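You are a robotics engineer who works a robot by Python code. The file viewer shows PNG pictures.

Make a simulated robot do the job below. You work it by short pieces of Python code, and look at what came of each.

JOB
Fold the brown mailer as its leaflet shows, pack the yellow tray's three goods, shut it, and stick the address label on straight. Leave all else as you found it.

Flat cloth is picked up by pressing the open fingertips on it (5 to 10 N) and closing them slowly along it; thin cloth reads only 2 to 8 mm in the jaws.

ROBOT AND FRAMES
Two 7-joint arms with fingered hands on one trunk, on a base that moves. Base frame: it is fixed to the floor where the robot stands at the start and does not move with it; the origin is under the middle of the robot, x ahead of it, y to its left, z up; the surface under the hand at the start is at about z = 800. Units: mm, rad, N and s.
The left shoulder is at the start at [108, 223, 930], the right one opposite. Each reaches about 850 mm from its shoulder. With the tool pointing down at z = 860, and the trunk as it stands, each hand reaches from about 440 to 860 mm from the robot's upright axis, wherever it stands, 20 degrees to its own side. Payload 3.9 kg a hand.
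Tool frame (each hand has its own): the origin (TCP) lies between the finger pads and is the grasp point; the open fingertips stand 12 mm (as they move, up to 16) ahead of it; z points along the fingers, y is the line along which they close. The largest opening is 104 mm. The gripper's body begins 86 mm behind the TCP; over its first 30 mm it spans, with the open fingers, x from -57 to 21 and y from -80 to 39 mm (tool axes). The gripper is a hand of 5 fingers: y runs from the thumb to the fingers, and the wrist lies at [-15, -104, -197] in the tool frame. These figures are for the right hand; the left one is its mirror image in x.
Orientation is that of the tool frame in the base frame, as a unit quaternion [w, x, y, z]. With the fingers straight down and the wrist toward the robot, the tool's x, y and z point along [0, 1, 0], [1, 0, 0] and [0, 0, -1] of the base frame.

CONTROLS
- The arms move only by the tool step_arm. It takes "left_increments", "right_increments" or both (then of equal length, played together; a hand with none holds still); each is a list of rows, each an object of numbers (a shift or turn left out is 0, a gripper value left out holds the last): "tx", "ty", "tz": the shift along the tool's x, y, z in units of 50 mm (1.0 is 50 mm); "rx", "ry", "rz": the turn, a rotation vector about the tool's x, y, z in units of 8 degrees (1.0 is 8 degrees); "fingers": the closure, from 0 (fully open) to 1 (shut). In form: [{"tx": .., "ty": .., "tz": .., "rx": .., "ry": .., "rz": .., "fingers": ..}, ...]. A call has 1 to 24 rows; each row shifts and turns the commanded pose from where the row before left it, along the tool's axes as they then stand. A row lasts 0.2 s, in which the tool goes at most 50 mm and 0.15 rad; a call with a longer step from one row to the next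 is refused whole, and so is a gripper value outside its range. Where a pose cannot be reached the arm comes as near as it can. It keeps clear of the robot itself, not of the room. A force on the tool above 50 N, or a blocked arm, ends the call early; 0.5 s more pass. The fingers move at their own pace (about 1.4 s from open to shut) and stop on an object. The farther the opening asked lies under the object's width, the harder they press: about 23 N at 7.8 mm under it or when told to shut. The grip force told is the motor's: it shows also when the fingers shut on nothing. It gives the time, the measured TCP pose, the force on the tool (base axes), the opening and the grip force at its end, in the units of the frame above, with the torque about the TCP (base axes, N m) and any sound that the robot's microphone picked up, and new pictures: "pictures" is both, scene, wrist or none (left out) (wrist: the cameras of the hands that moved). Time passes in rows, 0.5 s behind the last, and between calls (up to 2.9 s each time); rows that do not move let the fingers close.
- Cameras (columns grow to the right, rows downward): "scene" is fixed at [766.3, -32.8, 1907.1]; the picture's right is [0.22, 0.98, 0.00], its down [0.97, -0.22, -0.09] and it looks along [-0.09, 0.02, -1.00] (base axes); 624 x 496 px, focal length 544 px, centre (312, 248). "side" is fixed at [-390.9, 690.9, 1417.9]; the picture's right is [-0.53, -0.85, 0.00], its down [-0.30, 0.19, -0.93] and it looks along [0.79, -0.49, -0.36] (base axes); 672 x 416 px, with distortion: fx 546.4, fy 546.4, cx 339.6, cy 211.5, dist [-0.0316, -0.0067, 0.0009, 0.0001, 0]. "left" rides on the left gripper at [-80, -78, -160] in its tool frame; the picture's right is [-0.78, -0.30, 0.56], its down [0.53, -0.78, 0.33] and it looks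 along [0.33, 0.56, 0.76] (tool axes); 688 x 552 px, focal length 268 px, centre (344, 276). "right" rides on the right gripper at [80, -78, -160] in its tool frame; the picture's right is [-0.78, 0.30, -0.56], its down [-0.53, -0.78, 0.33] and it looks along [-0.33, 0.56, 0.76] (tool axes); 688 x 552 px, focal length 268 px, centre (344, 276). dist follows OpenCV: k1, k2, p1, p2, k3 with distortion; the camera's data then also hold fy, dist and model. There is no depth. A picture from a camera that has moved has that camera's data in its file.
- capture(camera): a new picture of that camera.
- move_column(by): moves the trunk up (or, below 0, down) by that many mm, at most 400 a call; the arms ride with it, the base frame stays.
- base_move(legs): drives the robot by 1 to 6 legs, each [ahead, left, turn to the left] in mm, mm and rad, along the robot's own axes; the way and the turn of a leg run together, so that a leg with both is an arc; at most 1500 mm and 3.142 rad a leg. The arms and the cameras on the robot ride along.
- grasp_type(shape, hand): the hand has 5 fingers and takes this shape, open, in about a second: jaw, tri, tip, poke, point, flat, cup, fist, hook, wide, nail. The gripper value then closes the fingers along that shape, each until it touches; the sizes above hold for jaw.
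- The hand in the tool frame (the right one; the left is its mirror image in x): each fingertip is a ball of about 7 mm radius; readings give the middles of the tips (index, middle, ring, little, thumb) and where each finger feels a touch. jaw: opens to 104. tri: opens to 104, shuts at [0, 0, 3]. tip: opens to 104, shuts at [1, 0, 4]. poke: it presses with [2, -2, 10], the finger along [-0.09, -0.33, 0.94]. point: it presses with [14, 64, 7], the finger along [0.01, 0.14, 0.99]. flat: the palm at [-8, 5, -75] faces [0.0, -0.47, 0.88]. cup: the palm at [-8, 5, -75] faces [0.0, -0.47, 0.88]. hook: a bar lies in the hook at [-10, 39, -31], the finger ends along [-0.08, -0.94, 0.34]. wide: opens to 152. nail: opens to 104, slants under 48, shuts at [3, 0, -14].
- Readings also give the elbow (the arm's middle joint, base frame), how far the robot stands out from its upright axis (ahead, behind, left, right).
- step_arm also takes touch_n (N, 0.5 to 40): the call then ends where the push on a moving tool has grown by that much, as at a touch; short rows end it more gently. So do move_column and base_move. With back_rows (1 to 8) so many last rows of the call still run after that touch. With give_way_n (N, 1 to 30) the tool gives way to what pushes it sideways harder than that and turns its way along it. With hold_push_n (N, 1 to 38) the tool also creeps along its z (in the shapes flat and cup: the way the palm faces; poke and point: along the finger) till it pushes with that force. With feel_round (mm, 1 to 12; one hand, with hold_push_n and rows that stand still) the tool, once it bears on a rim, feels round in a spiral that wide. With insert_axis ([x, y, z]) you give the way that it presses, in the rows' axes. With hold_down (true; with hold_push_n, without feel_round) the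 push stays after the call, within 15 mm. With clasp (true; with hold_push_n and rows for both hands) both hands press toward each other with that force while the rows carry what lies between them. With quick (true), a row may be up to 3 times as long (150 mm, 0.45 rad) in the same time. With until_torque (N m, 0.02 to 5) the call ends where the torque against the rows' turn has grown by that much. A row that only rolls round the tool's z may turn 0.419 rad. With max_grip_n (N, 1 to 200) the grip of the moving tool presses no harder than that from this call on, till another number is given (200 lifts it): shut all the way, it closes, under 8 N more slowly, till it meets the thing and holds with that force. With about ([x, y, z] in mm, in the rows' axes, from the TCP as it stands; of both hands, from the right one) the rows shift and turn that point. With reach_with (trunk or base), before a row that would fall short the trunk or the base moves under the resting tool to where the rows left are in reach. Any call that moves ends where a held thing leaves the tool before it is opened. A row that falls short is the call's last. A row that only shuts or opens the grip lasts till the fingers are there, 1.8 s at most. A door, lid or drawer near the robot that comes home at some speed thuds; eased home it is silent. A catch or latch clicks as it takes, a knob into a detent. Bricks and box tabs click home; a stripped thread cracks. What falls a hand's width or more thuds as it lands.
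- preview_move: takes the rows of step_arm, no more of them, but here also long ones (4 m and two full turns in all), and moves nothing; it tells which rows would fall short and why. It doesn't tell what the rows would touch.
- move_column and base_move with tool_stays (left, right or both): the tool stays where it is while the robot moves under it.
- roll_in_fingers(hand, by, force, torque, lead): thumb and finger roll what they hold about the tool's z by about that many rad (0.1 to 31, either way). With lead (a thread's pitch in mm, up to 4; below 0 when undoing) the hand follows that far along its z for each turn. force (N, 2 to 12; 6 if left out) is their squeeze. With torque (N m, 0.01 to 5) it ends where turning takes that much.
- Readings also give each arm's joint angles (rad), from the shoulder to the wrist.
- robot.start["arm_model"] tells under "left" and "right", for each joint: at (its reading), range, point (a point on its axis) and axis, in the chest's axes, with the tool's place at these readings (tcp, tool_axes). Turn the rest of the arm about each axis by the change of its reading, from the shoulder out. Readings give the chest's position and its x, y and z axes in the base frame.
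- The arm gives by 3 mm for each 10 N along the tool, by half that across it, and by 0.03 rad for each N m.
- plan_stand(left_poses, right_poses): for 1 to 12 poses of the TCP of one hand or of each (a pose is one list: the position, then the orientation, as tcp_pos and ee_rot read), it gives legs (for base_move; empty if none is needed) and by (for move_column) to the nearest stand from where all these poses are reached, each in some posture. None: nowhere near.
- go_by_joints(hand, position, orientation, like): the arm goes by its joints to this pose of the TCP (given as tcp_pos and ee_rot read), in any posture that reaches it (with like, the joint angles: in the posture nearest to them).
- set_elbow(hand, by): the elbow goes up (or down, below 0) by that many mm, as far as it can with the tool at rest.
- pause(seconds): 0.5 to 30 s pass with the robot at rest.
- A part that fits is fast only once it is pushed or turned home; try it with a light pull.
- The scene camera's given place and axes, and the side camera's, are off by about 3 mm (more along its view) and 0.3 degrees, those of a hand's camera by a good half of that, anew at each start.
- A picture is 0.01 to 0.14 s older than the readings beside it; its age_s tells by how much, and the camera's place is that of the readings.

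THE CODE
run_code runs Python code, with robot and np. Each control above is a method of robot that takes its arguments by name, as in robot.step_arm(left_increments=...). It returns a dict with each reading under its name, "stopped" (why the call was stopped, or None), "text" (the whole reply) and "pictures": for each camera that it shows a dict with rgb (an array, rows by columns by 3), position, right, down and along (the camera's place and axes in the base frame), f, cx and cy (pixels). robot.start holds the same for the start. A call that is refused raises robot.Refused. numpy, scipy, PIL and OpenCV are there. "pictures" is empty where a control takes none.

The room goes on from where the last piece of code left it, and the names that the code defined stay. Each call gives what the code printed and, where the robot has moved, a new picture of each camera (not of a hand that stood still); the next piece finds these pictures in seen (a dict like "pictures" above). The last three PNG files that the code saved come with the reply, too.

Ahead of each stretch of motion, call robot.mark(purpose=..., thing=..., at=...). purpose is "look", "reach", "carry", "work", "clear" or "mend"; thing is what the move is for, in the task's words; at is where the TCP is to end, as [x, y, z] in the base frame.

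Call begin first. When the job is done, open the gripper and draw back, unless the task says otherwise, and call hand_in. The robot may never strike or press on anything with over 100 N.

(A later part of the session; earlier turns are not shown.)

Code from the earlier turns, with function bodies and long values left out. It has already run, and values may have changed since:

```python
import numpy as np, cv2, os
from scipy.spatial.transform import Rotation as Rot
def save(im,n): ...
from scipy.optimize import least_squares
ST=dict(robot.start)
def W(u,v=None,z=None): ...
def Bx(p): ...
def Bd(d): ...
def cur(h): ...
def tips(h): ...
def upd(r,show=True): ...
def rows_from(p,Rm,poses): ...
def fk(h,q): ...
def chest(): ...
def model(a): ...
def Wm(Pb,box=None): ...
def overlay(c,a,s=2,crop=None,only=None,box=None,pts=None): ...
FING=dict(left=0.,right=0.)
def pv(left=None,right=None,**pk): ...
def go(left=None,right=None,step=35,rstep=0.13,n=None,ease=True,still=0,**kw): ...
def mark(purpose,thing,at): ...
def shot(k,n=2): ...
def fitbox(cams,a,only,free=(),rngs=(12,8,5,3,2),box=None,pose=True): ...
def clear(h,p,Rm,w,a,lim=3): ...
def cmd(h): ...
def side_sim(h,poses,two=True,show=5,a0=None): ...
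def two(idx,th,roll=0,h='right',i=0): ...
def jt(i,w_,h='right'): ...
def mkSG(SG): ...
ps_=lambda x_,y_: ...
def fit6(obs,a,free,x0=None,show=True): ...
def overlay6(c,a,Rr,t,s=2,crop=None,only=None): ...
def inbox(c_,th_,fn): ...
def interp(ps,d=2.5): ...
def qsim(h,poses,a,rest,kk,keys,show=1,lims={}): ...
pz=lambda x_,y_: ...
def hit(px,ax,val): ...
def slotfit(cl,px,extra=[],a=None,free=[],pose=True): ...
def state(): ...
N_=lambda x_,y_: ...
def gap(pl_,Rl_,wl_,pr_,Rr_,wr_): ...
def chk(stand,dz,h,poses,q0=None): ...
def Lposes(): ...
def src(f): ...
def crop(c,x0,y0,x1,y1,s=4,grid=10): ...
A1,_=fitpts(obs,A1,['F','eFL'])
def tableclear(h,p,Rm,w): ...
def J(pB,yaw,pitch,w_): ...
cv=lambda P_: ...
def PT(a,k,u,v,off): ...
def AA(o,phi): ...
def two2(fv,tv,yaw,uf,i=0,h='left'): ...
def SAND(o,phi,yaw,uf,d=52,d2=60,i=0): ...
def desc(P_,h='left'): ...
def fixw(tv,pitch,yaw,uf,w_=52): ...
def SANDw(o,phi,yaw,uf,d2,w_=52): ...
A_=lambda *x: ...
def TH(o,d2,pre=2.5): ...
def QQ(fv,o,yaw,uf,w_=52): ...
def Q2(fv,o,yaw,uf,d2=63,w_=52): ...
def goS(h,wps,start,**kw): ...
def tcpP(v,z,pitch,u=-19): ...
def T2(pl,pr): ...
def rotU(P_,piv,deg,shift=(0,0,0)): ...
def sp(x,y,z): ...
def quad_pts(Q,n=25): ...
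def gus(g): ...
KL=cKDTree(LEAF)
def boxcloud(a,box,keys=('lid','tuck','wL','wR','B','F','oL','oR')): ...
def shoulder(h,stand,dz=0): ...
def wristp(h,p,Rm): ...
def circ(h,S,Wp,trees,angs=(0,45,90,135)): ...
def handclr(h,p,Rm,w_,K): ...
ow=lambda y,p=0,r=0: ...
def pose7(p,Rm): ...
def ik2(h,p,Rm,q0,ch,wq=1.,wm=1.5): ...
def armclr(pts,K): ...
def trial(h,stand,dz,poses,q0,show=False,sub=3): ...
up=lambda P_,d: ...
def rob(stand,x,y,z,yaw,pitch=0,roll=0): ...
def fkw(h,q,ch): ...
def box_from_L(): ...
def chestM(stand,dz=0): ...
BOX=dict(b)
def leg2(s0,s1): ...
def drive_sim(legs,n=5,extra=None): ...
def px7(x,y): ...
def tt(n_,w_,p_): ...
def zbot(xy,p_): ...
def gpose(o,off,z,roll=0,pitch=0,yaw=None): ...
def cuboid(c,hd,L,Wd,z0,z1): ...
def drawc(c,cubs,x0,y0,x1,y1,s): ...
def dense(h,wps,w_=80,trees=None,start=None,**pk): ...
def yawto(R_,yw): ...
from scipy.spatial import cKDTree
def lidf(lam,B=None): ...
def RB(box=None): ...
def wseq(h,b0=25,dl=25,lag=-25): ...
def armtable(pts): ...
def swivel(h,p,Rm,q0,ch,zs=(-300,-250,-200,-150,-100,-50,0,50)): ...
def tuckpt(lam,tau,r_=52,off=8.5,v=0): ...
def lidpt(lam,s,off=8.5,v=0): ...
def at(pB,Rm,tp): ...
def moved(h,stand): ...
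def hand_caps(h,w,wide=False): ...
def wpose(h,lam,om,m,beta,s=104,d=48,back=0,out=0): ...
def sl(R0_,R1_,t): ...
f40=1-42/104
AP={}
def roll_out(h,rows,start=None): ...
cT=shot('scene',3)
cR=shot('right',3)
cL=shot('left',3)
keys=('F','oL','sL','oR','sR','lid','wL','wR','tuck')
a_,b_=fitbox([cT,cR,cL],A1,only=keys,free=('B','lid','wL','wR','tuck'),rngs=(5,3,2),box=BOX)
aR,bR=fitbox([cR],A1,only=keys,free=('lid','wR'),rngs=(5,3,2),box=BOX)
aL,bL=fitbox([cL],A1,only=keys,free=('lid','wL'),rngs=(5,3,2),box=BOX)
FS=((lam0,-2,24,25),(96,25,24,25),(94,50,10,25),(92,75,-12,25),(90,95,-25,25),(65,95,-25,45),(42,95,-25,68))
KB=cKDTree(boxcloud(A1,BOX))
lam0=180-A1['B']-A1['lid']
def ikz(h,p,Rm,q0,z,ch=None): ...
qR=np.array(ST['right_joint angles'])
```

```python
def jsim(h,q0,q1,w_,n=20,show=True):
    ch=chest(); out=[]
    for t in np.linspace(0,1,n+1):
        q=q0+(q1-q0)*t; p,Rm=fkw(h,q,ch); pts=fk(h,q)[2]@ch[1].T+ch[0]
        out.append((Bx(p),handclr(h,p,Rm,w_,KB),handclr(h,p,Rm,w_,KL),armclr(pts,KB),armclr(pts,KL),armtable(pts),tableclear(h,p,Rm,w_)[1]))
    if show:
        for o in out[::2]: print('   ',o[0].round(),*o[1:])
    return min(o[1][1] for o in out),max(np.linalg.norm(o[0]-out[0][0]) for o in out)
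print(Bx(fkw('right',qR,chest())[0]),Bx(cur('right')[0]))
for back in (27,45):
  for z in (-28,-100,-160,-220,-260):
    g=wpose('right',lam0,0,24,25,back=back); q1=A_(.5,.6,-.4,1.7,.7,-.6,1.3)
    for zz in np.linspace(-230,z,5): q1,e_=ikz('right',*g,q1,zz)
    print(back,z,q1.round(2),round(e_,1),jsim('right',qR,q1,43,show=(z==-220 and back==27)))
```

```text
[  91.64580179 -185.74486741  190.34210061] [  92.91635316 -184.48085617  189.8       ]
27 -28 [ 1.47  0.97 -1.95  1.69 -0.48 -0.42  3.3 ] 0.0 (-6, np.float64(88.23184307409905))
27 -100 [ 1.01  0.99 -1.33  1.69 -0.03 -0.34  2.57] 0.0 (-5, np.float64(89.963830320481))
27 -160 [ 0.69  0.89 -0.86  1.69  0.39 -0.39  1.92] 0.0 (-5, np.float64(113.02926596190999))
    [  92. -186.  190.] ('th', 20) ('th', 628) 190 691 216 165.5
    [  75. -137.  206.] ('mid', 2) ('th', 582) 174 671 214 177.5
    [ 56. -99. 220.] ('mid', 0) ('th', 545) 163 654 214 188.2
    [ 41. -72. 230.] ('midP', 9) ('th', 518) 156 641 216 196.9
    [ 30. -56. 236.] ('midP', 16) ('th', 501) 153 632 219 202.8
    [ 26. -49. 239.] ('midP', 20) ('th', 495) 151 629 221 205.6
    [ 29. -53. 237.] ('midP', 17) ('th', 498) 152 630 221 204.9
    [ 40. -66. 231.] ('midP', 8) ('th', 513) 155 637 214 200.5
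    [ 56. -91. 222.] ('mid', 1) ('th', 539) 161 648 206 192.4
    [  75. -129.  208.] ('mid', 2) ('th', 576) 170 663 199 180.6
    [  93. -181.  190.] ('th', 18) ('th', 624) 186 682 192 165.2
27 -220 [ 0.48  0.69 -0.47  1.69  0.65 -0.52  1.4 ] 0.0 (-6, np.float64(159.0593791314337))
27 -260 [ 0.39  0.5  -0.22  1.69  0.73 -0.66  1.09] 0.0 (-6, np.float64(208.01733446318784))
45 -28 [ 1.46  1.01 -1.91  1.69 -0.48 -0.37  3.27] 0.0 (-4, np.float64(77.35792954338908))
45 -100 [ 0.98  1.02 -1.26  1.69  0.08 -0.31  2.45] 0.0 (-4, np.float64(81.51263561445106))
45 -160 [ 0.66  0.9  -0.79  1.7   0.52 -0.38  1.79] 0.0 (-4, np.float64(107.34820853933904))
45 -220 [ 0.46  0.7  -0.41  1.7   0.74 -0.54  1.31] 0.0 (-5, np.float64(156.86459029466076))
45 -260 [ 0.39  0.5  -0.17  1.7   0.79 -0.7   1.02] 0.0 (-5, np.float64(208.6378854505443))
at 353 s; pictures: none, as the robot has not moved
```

```python
ch=chest(); res=[]
def track(h,poses,q0,sub=5):
    q=np.array(q0); p0,R0_=poses[0][:2]; Q=[]
    for p_,R_ in [x[:2] for x in poses[1:]]:
        for t in np.linspace(0,1,sub+1)[1:]: q,e_,pts,m=ik2(h,p0+(p_-p0)*t,sl(R0_,R_,t),q,ch,wm=0.); Q.append(np.r_[q,e_,pts[3]])
        p0,R0_=p_,R_
    return np.array(Q)
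for m in (-5,-15,-25):
  for beta in (5,15,25):
    for z in (-120,-180,-230):
        g=wpose('right',lam0,0,m,beta,back=34); q1=A_(.6,.9,-.8,1.5,1.6,-.5,.6)
        q1,e_=ikz('right',*g,q1,z)
        if q1[5]>0 or e_>1: continue
        c,dv=jsim('right',qR,q1,43,n=12,show=False); Q=track('right',[g,wpose('right',lam0,0,24,25)],q1)
        print(m,beta,z,q1.round(2),'clr',c,'dev',round(dv),'then q6',Q[:,5].round(2),'q5',Q[-1,4].round(2))
```

```text
-5 5 -120 [ 1.01  0.83 -1.32  1.08  3.12 -0.68 -0.35] clr 9 dev 35 then q6 [-0.47 -0.25 -0.03  0.19  0.41] q5 2.86
-5 5 -180 [ 0.74  0.71 -0.71  1.08  2.44 -0.77  0.  ] clr 0 dev 64 then q6 [-0.56 -0.33 -0.05  0.22  0.44] q5 2.76
-5 5 -230 [ 0.6   0.47 -0.17  1.08  1.86 -1.01  0.2 ] clr 5 dev 145 then q6 [-0.85 -0.72 -0.64 -0.66 -0.71] q5 0.66
-5 15 -120 [ 0.98  0.85 -1.14  1.16  2.6  -0.63 -0.01] clr 9 dev 29 then q6 [-0.43 -0.21  0.02  0.24  0.44] q5 2.77
-5 15 -180 [ 0.74  0.7  -0.59  1.16  2.03 -0.82  0.25] clr 5 dev 87 then q6 [-0.64 -0.46 -0.4  -0.49 -0.58] q5 0.6
-5 15 -230 [ 0.63  0.42 -0.06  1.16  1.53 -1.12  0.33] clr -5 dev 176 then q6 [-1.01 -0.91 -0.84 -0.81 -0.79] q5 0.66
-5 25 -120 [ 0.98  0.84 -1.    1.23  2.12 -0.68  0.32] clr 12 dev 51 then q6 [-0.51 -0.33 -0.32 -0.42 -0.51] q5 0.52
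-5 25 -180 [ 0.75  0.66 -0.49  1.23  1.69 -0.93  0.44] clr 7 dev 114 then q6 [-0.79 -0.67 -0.6  -0.6  -0.62] q5 0.63
-5 25 -230 [ 0.68  0.31  0.1   1.23  1.18 -1.32  0.38] clr -6 dev 220 then q6 [-1.23 -1.14 -1.06 -0.98 -0.9 ] q5 0.64
-15 5 -120 [ 1.08  0.7  -1.35  0.77  3.03 -1.01 -0.28] clr -4 dev 41 then q6 [-0.71 -0.43 -0.15  0.13  0.41] q5 2.86
-15 5 -180 [ 0.83  0.54 -0.52  0.77  2.23 -1.15 -0.01] clr 5 dev 95 then q6 [-0.89 -0.63 -0.38 -0.4  -0.57] q5 0.6
-15 15 -120 [ 1.05  0.73 -1.12  0.89  2.58 -0.95 -0.04] clr -3 dev 40 then q6 [-0.68 -0.41 -0.12  0.18  0.44] q5 2.75
-15 15 -180 [ 0.82  0.53 -0.39  0.89  1.9  -1.18  0.16] clr 0 dev 117 then q6 [-0.97 -0.78 -0.63 -0.61 -0.66] q5 0.65
-15 25 -120 [ 1.04  0.72 -0.95  0.98  2.17 -0.98  0.19] clr 7 dev 60 then q6 [-0.75 -0.51 -0.29 -0.4  -0.51] q5 0.53
-15 25 -180 [ 0.84  0.48 -0.27  0.98  1.57 -1.28  0.29] clr 8 dev 146 then q6 [-1.12 -0.98 -0.86 -0.78 -0.74] q5 0.66
-25 15 -120 [ 1.11  0.48 -0.8   0.43  2.24 -1.38 -0.09] clr 3 dev 93 then q6 [-1.03 -0.73 -0.43 -0.43 -0.57] q5 0.6
-25 25 -120 [ 1.09  0.5  -0.67  0.61  1.93 -1.37  0.07] clr 8 dev 105 then q6 [-1.1  -0.85 -0.61 -0.55 -0.61] q5 0.62
at 353 s; pictures: none, as the robot has not moved
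```

```python
for back in (34,44):
 for m in (-2,5):
  for beta in (25,33,41):
    for z in (-90,-120,-150):
        g=wpose('right',lam0,0,m,beta,back=back); q1=A_(.9,.9,-1,1.3,1.8,-.6,.5)
        q1,e_=ikz('right',*g,q1,z)
        if q1[5]>0 or e_>1: continue
        c,dv=jsim('right',qR,q1,43,n=12,show=False); Q=track('right',[g,wpose('right',lam0,0,24,27)],q1)
        if c>=11: print(back,m,beta,z,q1.round(2),'clr',c,'dev',round(dv),'then q6',Q[:,5].round(2),'q5',Q[-1,4].round(2))
```

```text
34 -2 25 -90 [ 1.11  0.91 -1.28  1.3   2.32 -0.51  0.25] clr 15 dev 28 then q6 [-0.32 -0.1   0.14  0.34  0.51] q5 2.66
34 -2 25 -120 [ 0.96  0.87 -1.01  1.3   2.07 -0.6   0.38] clr 12 dev 50 then q6 [-0.43 -0.27 -0.33 -0.43 -0.52] q5 0.49
34 -2 33 -90 [ 1.11  0.89 -1.19  1.34  1.93 -0.6   0.53] clr 17 dev 49 then q6 [-0.44 -0.32 -0.36 -0.43 -0.49] q5 0.44
34 -2 33 -120 [ 0.97  0.84 -0.93  1.34  1.76 -0.71  0.58] clr 13 dev 72 then q6 [-0.57 -0.46 -0.45 -0.49 -0.53] q5 0.51
34 -2 41 -90 [ 1.12  0.86 -1.11  1.37  1.66 -0.73  0.7 ] clr 11 dev 70 then q6 [-0.59 -0.49 -0.46 -0.47 -0.5 ] q5 0.46
34 5 25 -90 [ 1.09  0.96 -1.29  1.43  2.12 -0.32  0.47] clr 20 dev 29 then q6 [-0.14 -0.24 -0.34 -0.42 -0.49] q5 0.45
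34 5 25 -120 [ 0.92  0.92 -1.03  1.43  1.87 -0.42  0.59] clr 13 dev 51 then q6 [-0.3  -0.31 -0.38 -0.45 -0.52] q5 0.49
44 -2 25 -90 [ 1.1   0.92 -1.25  1.29  2.32 -0.54  0.25] clr 15 dev 27 then q6 [-0.35 -0.14  0.14  0.34  0.52] q5 2.64
44 -2 25 -120 [ 0.95  0.87 -0.98  1.29  2.07 -0.63  0.37] clr 14 dev 49 then q6 [-0.46 -0.29 -0.34 -0.43 -0.52] q5 0.49
44 -2 33 -90 [ 1.1   0.9  -1.15  1.34  1.94 -0.63  0.52] clr 19 dev 49 then q6 [-0.46 -0.33 -0.36 -0.43 -0.49] q5 0.45
44 -2 33 -120 [ 0.96  0.85 -0.9   1.34  1.76 -0.74  0.57] clr 15 dev 72 then q6 [-0.59 -0.48 -0.46 -0.49 -0.54] q5 0.52
44 -2 41 -90 [ 1.11  0.87 -1.08  1.37  1.66 -0.76  0.68] clr 14 dev 71 then q6 [-0.61 -0.5  -0.46 -0.48 -0.5 ] q5 0.47
44 5 25 -90 [ 1.07  0.97 -1.26  1.43  2.13 -0.34  0.45] clr 20 dev 28 then q6 [-0.17 -0.23 -0.33 -0.42 -0.49] q5 0.45
44 5 25 -120 [ 0.91  0.93 -1.    1.43  1.89 -0.45  0.57] clr 16 dev 50 then q6 [-0.32 -0.31 -0.38 -0.46 -0.52] q5 0.49
44 5 25 -150 [ 0.78  0.86 -0.76  1.43  1.71 -0.56  0.63] clr 11 dev 76 then q6 [-0.46 -0.43 -0.46 -0.51 -0.56] q5 0.55
44 5 33 -90 [ 1.08  0.95 -1.17  1.47  1.7  -0.47  0.77] clr 13 dev 52 then q6 [-0.37 -0.36 -0.4  -0.45 -0.49] q5 0.44
at 353 s; pictures: none, as the robot has not moved
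```

```python
g=wpose('right',lam0,0,0,33,back=42); q1,e_=ikz('right',*g,A_(1.05,.9,-1.1,1.35,1.85,-.6,.55),-100)
print(q1.round(2),jsim('right',qR,q1,43)); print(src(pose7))
qq=Rot.from_matrix(g[1]).as_quat(); 
mark('reach','brown mailer (lid wings)',g[0])
r=upd(robot.go_by_joints(hand='right',position=[float(x) for x in g[0]],orientation=[float(qq[3]),float(qq[0]),float(qq[1]),float(qq[2])],like=[float(x) for x in q1]))
print(ST['right_joint angles'],ST['right_elbow'])
FS=((lam0,0,24,25),(95,25,24,25),(94,50,10,25),(92,75,-12,25),(90,95,-25,25),(65,95,-25,48),(42,95,-25,73))
r_=pv(left=[wpose('left',*x) for x in FS],right=[wpose('right',*x) for x in FS],step=30,rstep=.14)
```

```text
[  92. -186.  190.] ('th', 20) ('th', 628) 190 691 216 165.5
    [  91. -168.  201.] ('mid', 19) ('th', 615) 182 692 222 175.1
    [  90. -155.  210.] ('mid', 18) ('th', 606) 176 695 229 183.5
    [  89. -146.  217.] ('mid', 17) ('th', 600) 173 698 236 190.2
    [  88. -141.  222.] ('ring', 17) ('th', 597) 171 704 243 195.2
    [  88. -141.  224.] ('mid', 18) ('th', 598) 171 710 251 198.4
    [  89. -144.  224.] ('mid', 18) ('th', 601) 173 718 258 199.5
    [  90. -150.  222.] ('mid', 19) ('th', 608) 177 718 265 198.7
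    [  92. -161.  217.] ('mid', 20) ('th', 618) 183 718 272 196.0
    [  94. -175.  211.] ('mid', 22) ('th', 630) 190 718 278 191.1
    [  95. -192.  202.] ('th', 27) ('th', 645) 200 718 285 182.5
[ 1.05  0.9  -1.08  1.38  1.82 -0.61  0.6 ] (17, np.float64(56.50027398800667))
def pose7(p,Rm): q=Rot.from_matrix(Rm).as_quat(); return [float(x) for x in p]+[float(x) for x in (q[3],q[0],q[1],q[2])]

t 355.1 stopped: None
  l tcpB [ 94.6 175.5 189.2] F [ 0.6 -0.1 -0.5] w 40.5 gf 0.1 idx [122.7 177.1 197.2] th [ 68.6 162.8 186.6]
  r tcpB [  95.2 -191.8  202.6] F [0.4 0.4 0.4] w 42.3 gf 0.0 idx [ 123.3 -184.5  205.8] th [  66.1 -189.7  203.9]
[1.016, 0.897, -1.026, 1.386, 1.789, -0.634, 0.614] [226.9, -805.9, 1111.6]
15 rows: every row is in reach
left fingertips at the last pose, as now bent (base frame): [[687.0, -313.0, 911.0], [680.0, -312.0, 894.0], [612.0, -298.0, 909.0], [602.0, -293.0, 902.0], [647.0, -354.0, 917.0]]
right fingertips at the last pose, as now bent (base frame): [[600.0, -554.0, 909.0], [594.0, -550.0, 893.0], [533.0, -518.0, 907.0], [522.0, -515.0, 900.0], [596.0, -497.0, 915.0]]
at 355 s; pictures: scene, right, side
```

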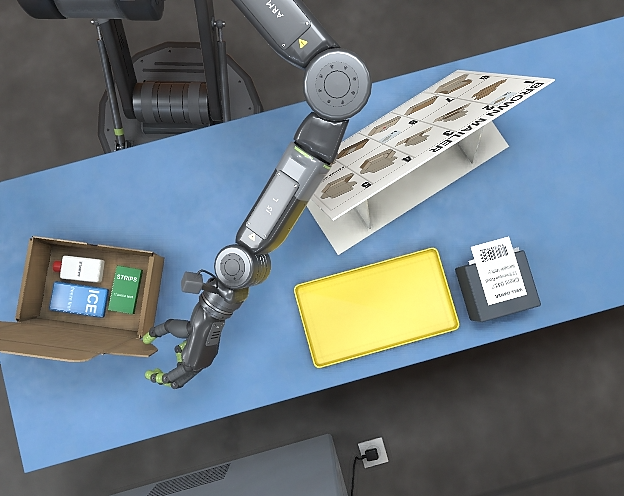

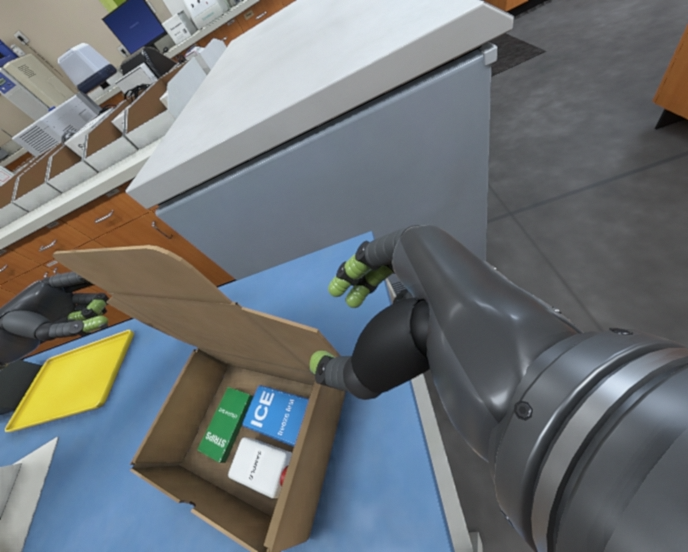

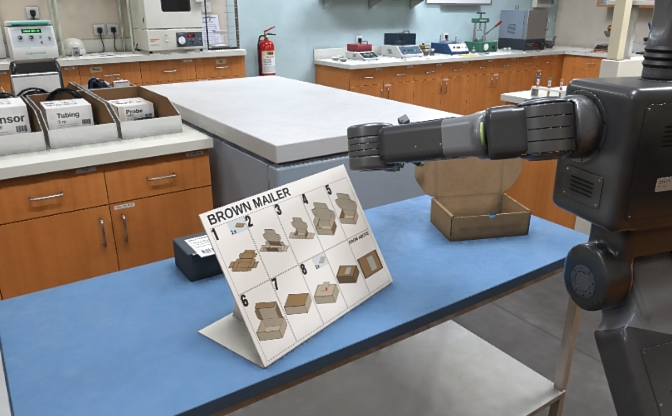

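```python
def ang(lam,om=None,tau=None):
    a=dict(A1); a['lid']=180-A1['B']-lam
    if om is not None: a['wL']=a['wR']=om
    if tau is not None: a['tuck']=tau
    return a
for x in FS+((38,95,-25,77),):
    print(x,clear('right',*wpose('right',*x),4,ang(x[0],x[1]),lim=8),gap(*wpose('left',*x),4,*wpose('right',*x),4)[0])
f20=1-20/104
G={h:wpose(h,lam0,0,23,26) for h in('left','right')}
mark('reach','brown mailer (lid wings)',G['right'][0])
r=go(left=[wpose('left',lam0,0,23,26,back=12)+(f40,),G['left']+(f20,)],right=[wpose('right',lam0,0,12,31,back=18)+(f40,),G['right']+(f20,)],step=16,rstep=.1)
for h in G: print(ST[h+'_joint angles'],ST[h+'_elbow'],Bx(G[h][0]).round(1),[Bx(t).round(1) for t in tips(h)[[0,1,4]]])
cT=shot('scene',3); cR=shot('right',2); cL=shot('left',2)
save(np.hstack([crop(cL,290,230,430,420,4),crop(cR,260,230,400,420,4)]),'a.png')
```

```text
(95.24372567624225, 0, 24, 25) {'idx/wR': 0, 'mid/wR': 1, 'th/wR': 0} 287.5
(95, 25, 24, 25) {'idx/wR': 0, 'mid/wR': 1, 'th/wR': 0} 267.7
(94, 50, 10, 25) {'idx/wR': 1, 'mid/wR': 2, 'th/wR': 0} 189.5
(92, 75, -12, 25) {'idx/wR': 1, 'mid/wR': 1, 'thP/wR': 7, 'th/wR': 0} 142.1
(90, 95, -25, 25) {'idx/wR': 0, 'mid/wR': 0, 'thP/wR': 3, 'th/wR': -1} 63.8
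(65, 95, -25, 48) {'idx/wR': 0, 'mid/wR': 0, 'thP/wR': 2, 'th/wR': -1} 72.3
(42, 95, -25, 73) {'lit/F': 7, 'idx/wR': 0, 'mid/wR': 0, 'thP/wR': 3, 'th/wR': -1, 'lit/oR': 6, 'lit/sR': 7} 86.5
(38, 95, -25, 77) {'lit/F': -1, 'lit/eFR': 1, 'idx/wR': 0, 'mid/wR': 0, 'thP/wR': 3, 'th/wR': -1, 'mid/oR': 8, 'ring/oR': 6, 'lit/oR': 0, 'mid/sR': 6, 'ring/sR': 6, 'lit/sR': 3, 'mid/iR': 6, 'ring/iR': 7, 'lit/iR': 4} 89.1
t 356.8 stopped: None
  l tcpB [ 91.8 158.1 179.5] F [-0.3 -0.1 -0.3] w 22.0 gf 8.4 idx [107.8 156.  187.4] th [ 77.4 150.6 177.5]
  r tcpB [  93.8 -156.4  179.4] F [-0.3 -1.1  0.1] w 23.2 gf 4.6 idx [ 112.9 -156.3  187.8] th [  77.7 -148.5  177.2]
   | left joints allow a turn about the tool's z of: [1.222, -0.698]
   | right joints allow a turn about the tool's z of: [2.793, -2.443]
[1.246, 0.798, -1.595, 1.393, -0.393, -0.024, 2.995] [480.3, 68.2, 1138.1] [ 92.  156.7 179.1] [array([107.8, 156. , 187.4]), array([108.7, 165.2, 171.2]), array([ 77.4, 150.6, 177.5])]
[0.621, 0.78, -0.749, 1.686, 0.447, -0.45, 1.744] [193.0, -773.8, 1032.4] [  92.  -156.7  179.1] [array([ 112.9, -156.3,  187.8]), array([ 111.6, -162.8,  170.7]), array([  77.7, -148.5,  177.2])]
at 357 s; pictures: scene, right, left, side, a.png
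```

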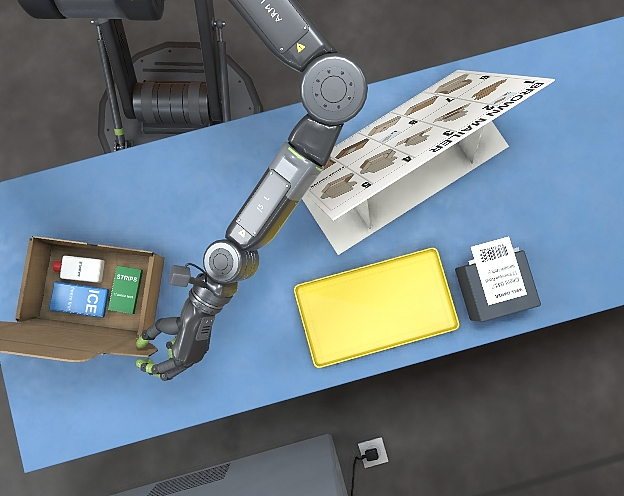

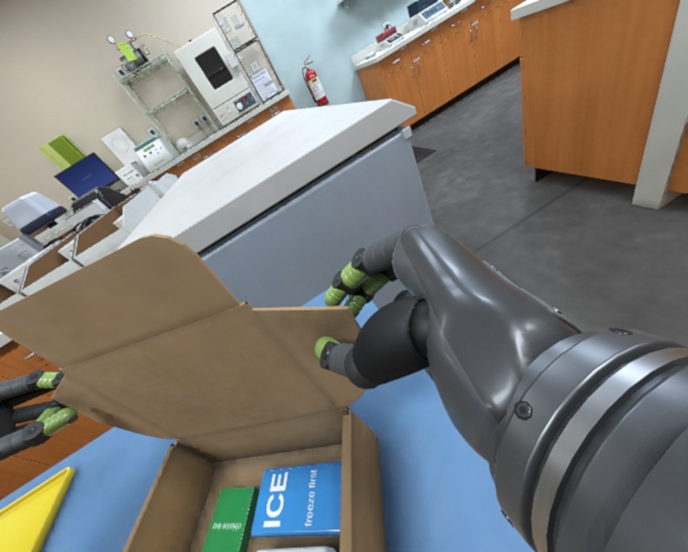

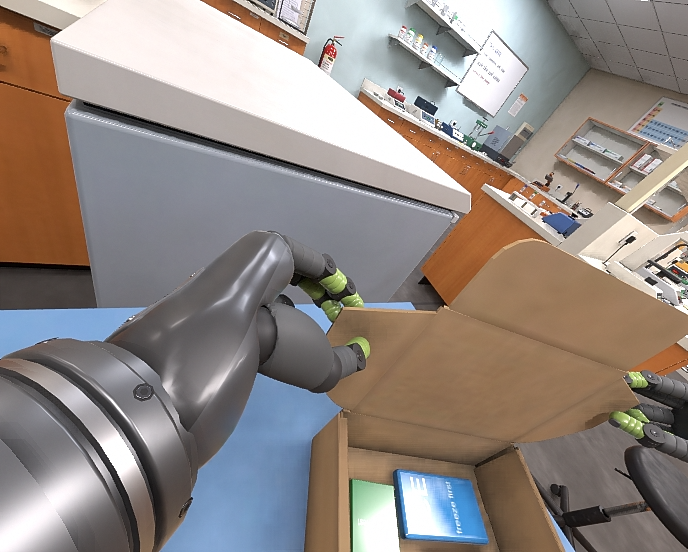

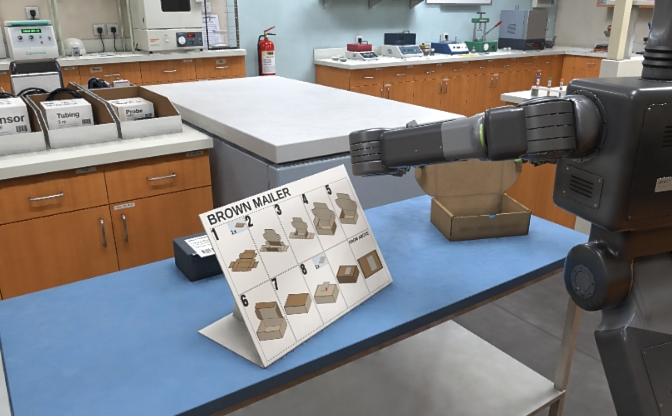

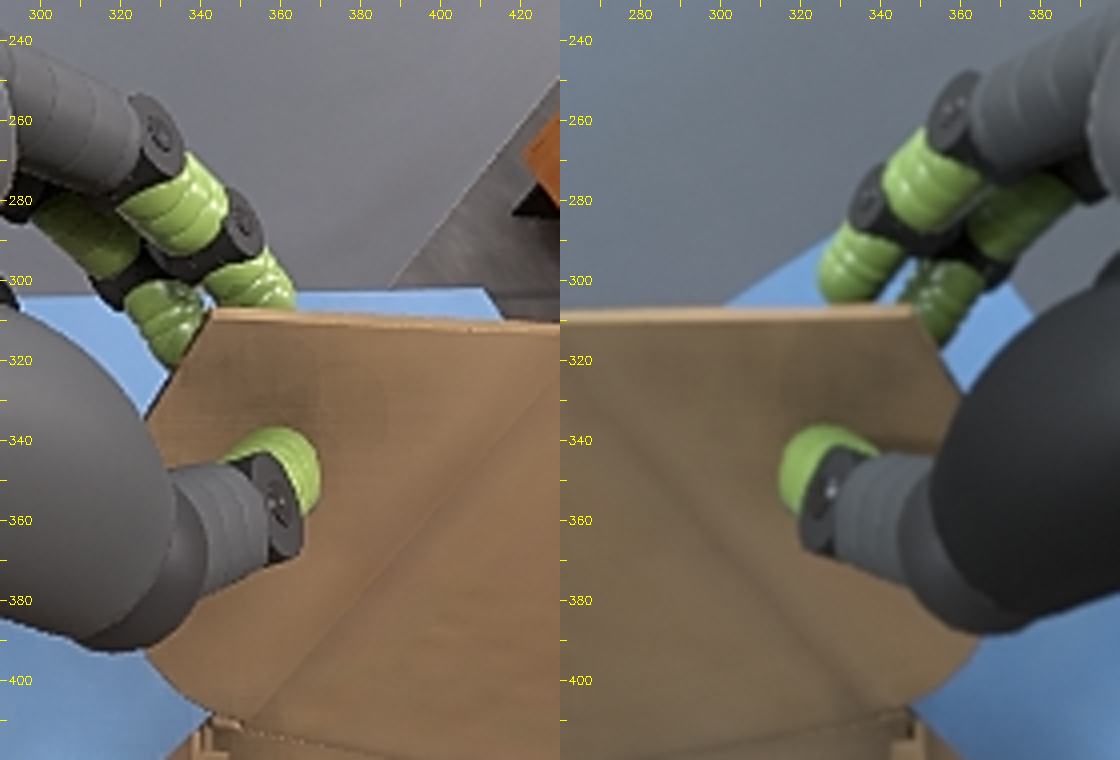

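```python
DD={'left':45.,'right':46.}
G={h:wpose(h,lam0,0,23,26,d=DD[h]) for h in('left','right')}
rows={h:rows_from(*cur(h),[G[h]+(.92,)])+[{'fingers':1.0},{'tz':0.},{'tz':0.}] for h in G}
mark('reach','brown mailer (lid wings)',G['right'][0])
r=upd(robot.step_arm(left_increments=rows['left'],right_increments=rows['right'],max_grip_n=8)); FING['left']=FING['right']=1.0
for h in G: print(ST[h+'_fingertips'],Bx(G[h][0]).round(1),[Bx(t).round(1) for t in tips(h)[[0,1,4]]])
```

```text
t 358.7 stopped: None
  l tcpB [ 90.4 154.1 179.3] F [-1.1 -1.9  0.5] w 0.1 gf 8.2 idx [ 98.3 148.3 185.1] th [ 82.7 148.5 176.9]
  r tcpB [  90.8 -154.   178.9] F [-0.5  1.4  0.3] w 1.3 gf 7.7 idx [  98.4 -147.9  186.5] th [  84.  -148.2  176.6]
   | left_mean force: [-0.46, 0.1, 1.21]
   | left_touch: [[-9.5, 6.6, -14.6], [8.3, 0.8, 1.2], -, -, [0.5, -3.8, 5.0]]
   | right_mean force: [0.04, 0.6, 0.45]
   | right_touch: [[8.7, 0.9, 2.4], [-9.5, 0.9, 0.6], -, -, [0.5, -4.0, 5.1]]
   | left joints allow a turn about the tool's z of: [1.222, -0.698]
   | right joints allow a turn about the tool's z of: [2.793, -6.283]
[[-8.4, 5.8, 5.0], [9.3, 5.3, 2.6], [25.8, -7.6, -62.1], [36.3, -8.0, -67.1], [0.3, -9.3, 3.0]] [ 92.  153.7 179.1] [array([ 98.3, 148.3, 185.1]), array([ 95.5, 158. , 170.3]), array([ 82.7, 148.5, 176.9])]
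[[10.1, 5.7, 4.4], [-9.1, 6.3, 2.5], [-24.3, -6.9, -61.6], [-36.0, -8.6, -67.2], [-0.1, -8.5, 3.4]] [  92.  -154.7  179.1] [array([  98.4, -147.9,  186.5]), array([  96.8, -158.1,  170.2]), array([  84. , -148.2,  176.6])]
at 359 s; pictures: scene, right, left, side
```

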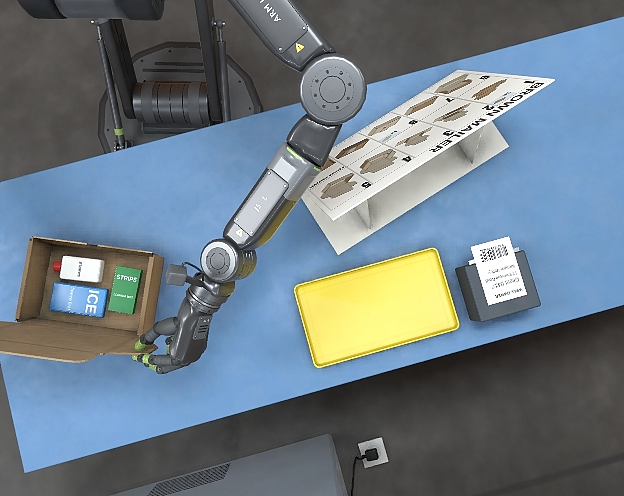

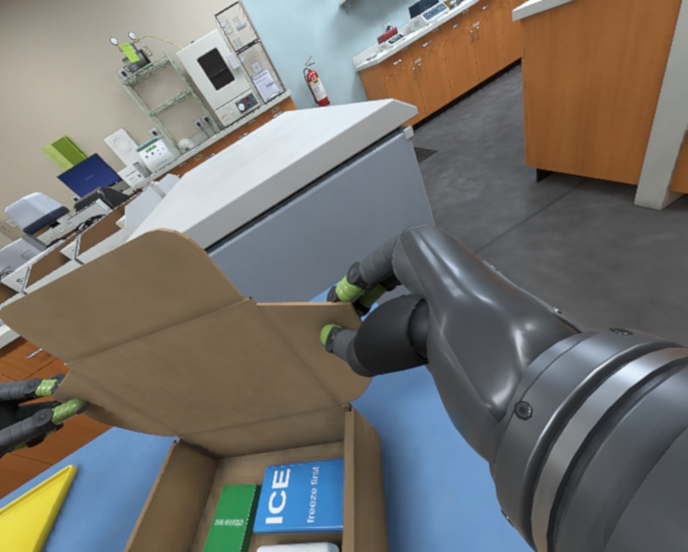

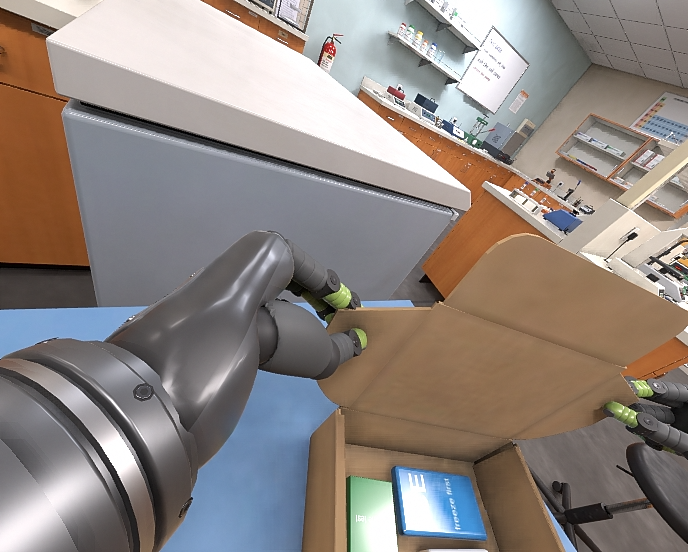

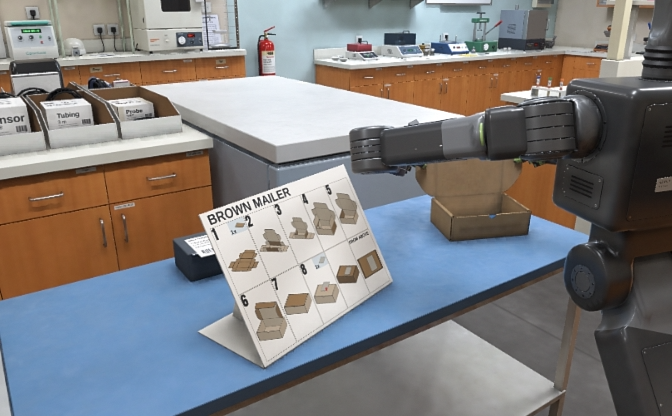

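```python
def WP(h,*x,**k): return wpose(h,*x,d=DD[h],**k)
S1=((95.2,12,24,26),(95,26,22,26),(94.5,40,15,26),(94,55,6,26))
r_=pv(left=[WP('left',*x) for x in S1],right=[WP('right',*x) for x in S1],step=9,rstep=.07)
mark('work','brown mailer (fold the lid wings in)',WP('right',*S1[-1])[0])
r=go(left=[WP('left',*x) for x in S1],right=[WP('right',*x) for x in S1],step=9,rstep=.07)
for h in G: print(ST[h+'_joint angles'],ST[h+'_elbow'],Bx(WP(h,*S1[-1])[0]).round(1))
cT=shot('scene',3); cR=shot('right',2); cL=shot('left',2)
a_,b_=fitbox([cT,cR,cL],ang(94,55),only=keys,free=('lid','wL','wR'),rngs=(10,6,3,2),box=BOX)
save(overlay(cT,a_,s=5,crop=(0,220,200,390),box=b_),'a.png')
save(overlay(cR,a_,s=2,crop=(0,150,500,552),box=b_),'b.png')
save(overlay(cL,a_,s=2,crop=(200,150,688,552),box=b_),'c.png')
```

```text
12 rows: every row is in reach
left fingertips at the last pose, as now bent (base frame): [[760.0, -335.0, 988.0], [754.0, -327.0, 974.0], [701.0, -287.0, 991.0], [695.0, -279.0, 984.0], [745.0, -340.0, 981.0]]
right fingertips at the last pose, as now bent (base frame): [[665.0, -587.0, 988.0], [655.0, -589.0, 973.0], [590.0, -586.0, 990.0], [580.0, -587.0, 983.0], [657.0, -573.0, 980.0]]
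t 361.7 stopped: None
  l tcpB [ 52.3 136.1 181.8] F [ 0.1  2.7 -1.2] w 0.1 gf 7.7 idx [ 62.5 136.9 186.7] th [ 50.8 129.7 179.3]
  r tcpB [  52.8 -138.8  180.4] F [-0.3 -3.7 -1.4] w 1.3 gf 8.2 idx [  62.1 -139.2  186.6] th [  50.2 -130.3  178.8]
   | left_touch: [[-8.8, 1.5, 3.8], [9.6, 1.5, 2.9], -, -, [-0.1, -2.2, 3.5]]
   | right_touch: [[8.7, 0.9, 4.1], [-9.1, 1.5, 2.3], -, -, [0.9, -2.4, 3.6]]
   | left joints allow a turn about the tool's z of: [3.491, -2.094]
   | right joints allow a turn about the tool's z of: [1.222, -1.745]
[1.012, 0.653, -1.332, 1.834, -0.045, -1.246, 2.67] [476.9, 35.3, 1073.7] [ 51.7 133.2 182. ]
[0.389, 0.227, -0.539, 1.927, -0.492, -1.347, 2.08] [215.6, -615.8, 927.2] [  50.9 -133.8  182. ]
fit n [130, 74, 51] med 0.33 [ 648.9 -433.2  800.4] -21.56 {'F': 85.7, 'B': 84.4, 'eBR': 90, 'eFR': 90, 'oR': 90, 'eBL': 90, 'iR': 181, 'eFL': 90, 'sR': 88, 'lid': np.float64(-5.9), 'wL': np.float64(45.2), 'oL': 90, 'iL': 181, 'sL': 88, 'wR': np.float64(39.2), 'tuck': 0.3}
at 362 s; pictures: scene, right, left, side, a.png, b.png, c.png
```

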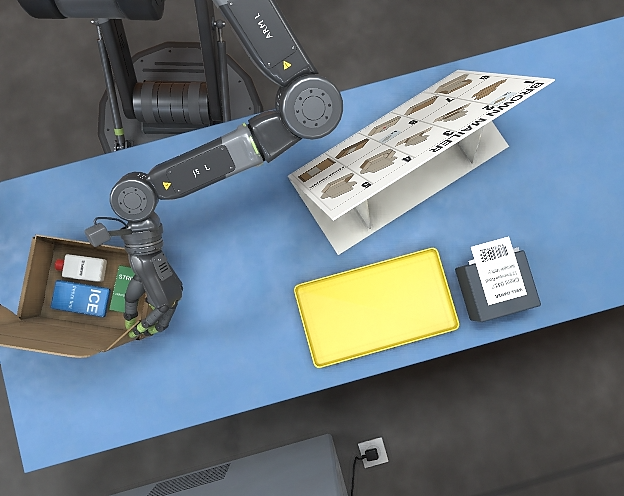

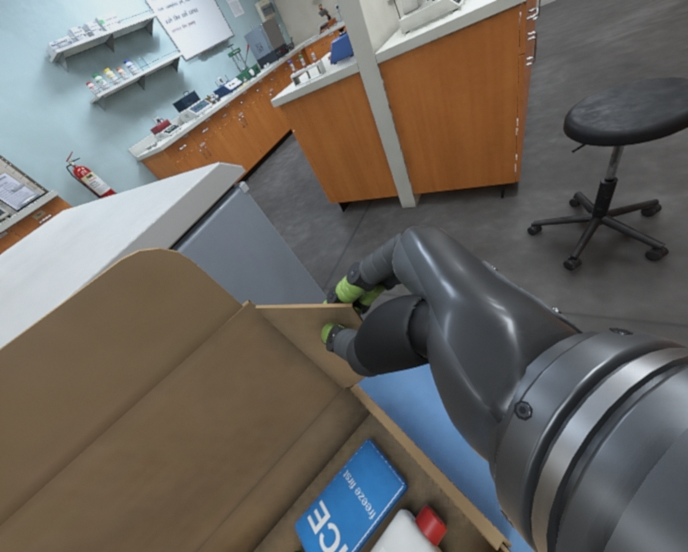

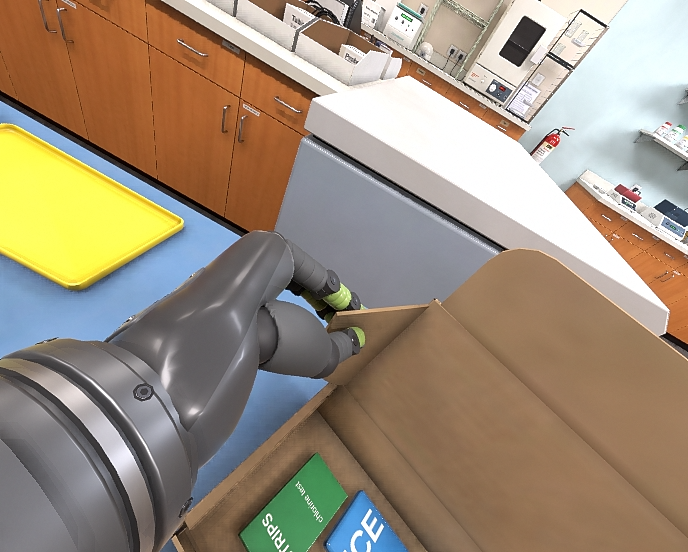

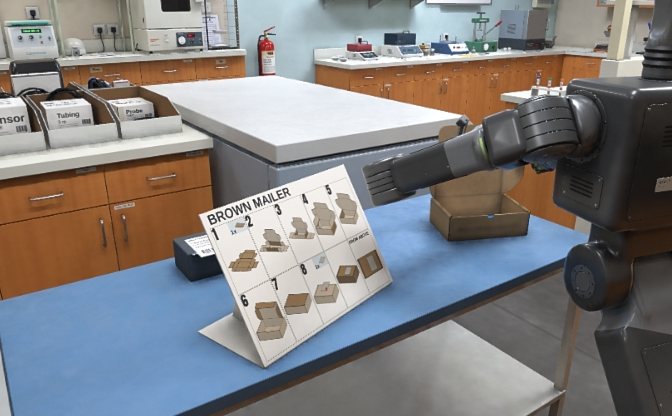

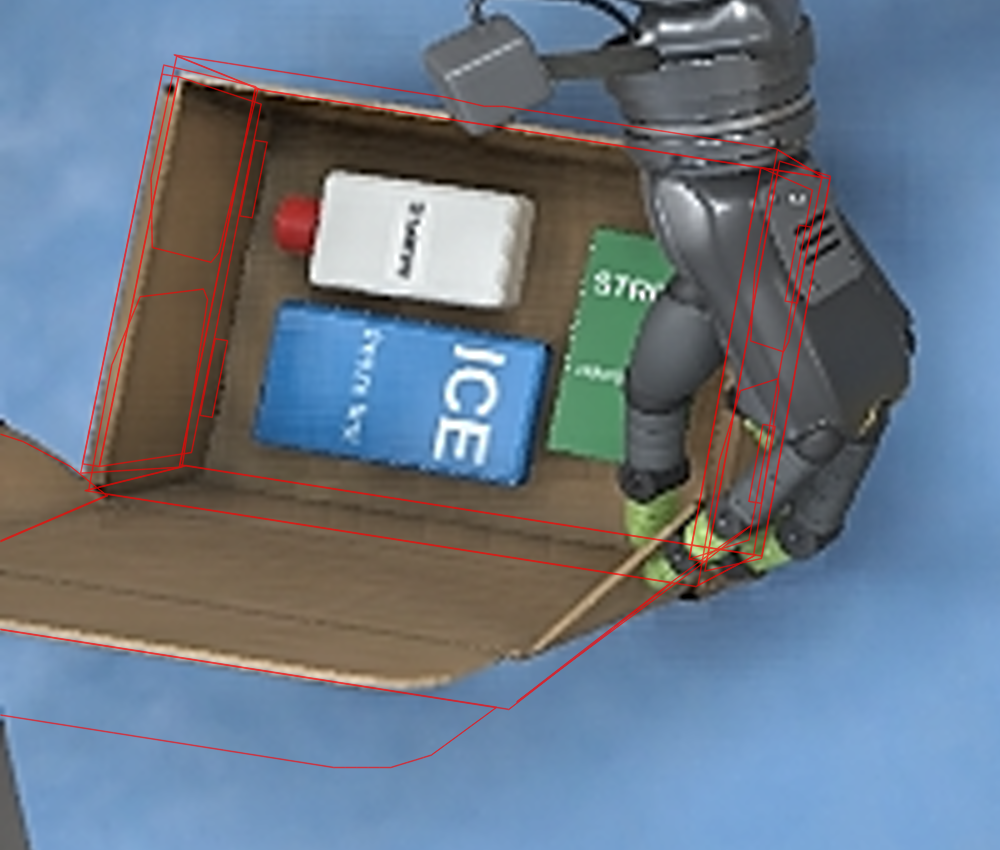

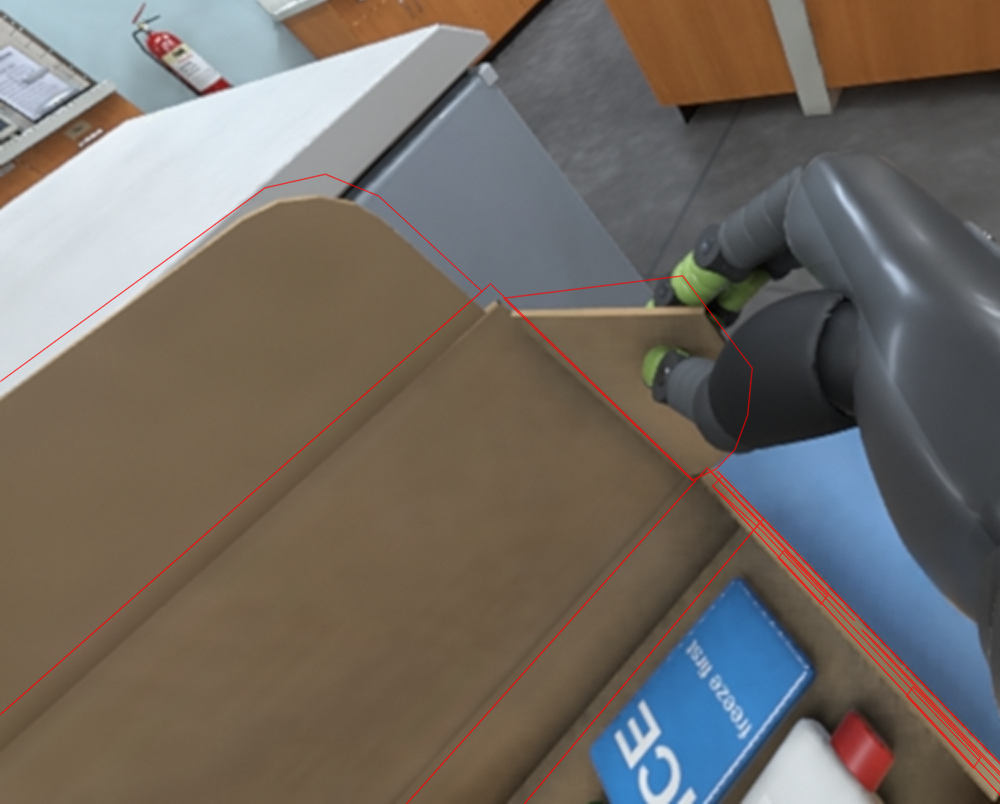

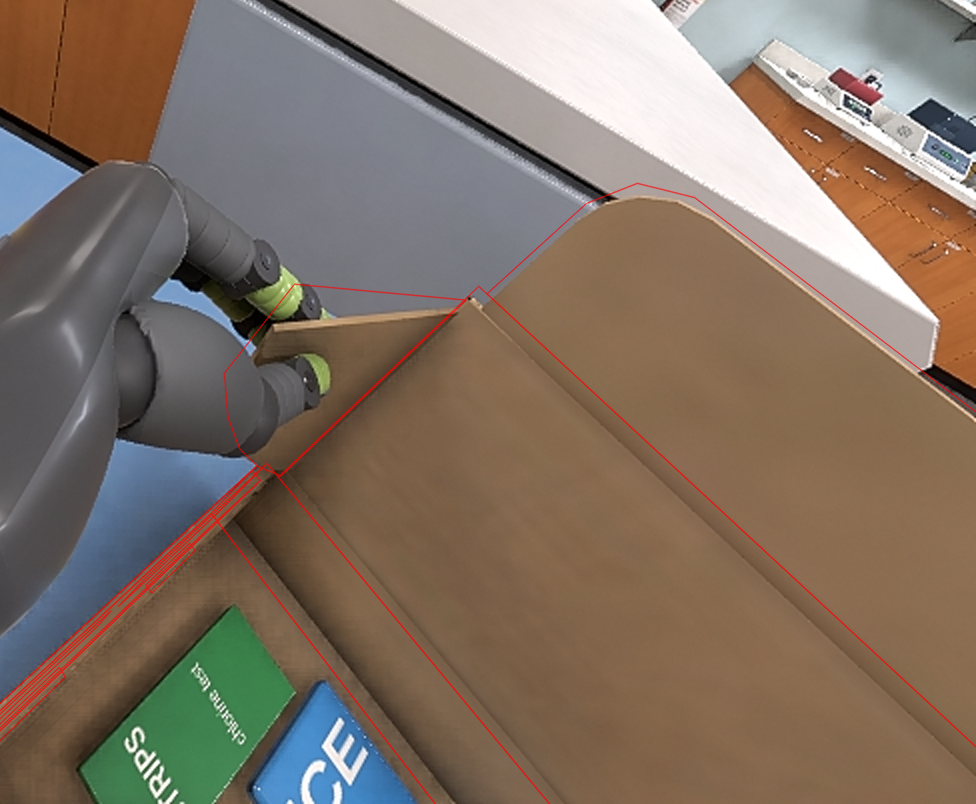

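```python
def refit(cams,a0,b0,free,only=keys,rngs=(4,3,2,2)):
    return fitbox(cams,a0,only=only,free=free,rngs=rngs,box=b0)
b0=dict(BOX); b0['c']=W(-1,3,0)
a1,b1=refit([cT],ang(94,52),b0,(),only=('F','oL','sL','oR','sR','base'))
a0=ang(93,55); a0['wR']=48
a_,b_=refit([cT,cR,cL],a0,b1,('lid','wL','wR','tuck'))
print(Bx(b_['c']).round(1),[ (h,Bx(cur(h)[0]).round(1),Bx(cmd(h)[0]).round(1)) for h in G])
save(overlay(cT,a_,s=5,crop=(0,220,200,390),box=b_),'a.png')
save(overlay(cR,a_,s=2,crop=(0,150,500,552),box=b_),'b.png')
save(overlay(cL,a_,s=2,crop=(200,150,688,552),box=b_),'c.png')
```

```text
fit n [71] med 0.06 [ 655.6 -434.2  800.4] -21.56 {'F': 85.7, 'B': 84.4, 'eBR': 90, 'eFR': 90, 'oR': 90, 'eBL': 90, 'iR': 181, 'eFL': 90, 'sR': 88, 'lid': 1.6, 'wL': 52, 'oL': 90, 'iL': 181, 'sL': 88, 'wR': 52, 'tuck': 0.3}
fit n [140, 74, 47] med 0.26 [ 655.3 -435.7  800.4] -21.64 {'F': 85.7, 'B': 84.4, 'eBR': 90, 'eFR': 90, 'oR': 90, 'eBL': 90, 'iR': 181, 'eFL': 90, 'sR': 88, 'lid': np.float64(2.6), 'wL': np.float64(55.4), 'oL': 90, 'iL': 181, 'sL': 88, 'wR': np.float64(47.8), 'tuck': np.float64(0.3)}
[-0.5  2.5  0. ] [('left', array([ 52.3, 136.1, 181.8]), array([ 52.8, 132.3, 182.1])), ('right', array([  52.8, -138.8,  180.4]), array([  51. , -135. ,  181.5]))]
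at 362 s; pictures: scene, side, a.png, b.png, c.png
```

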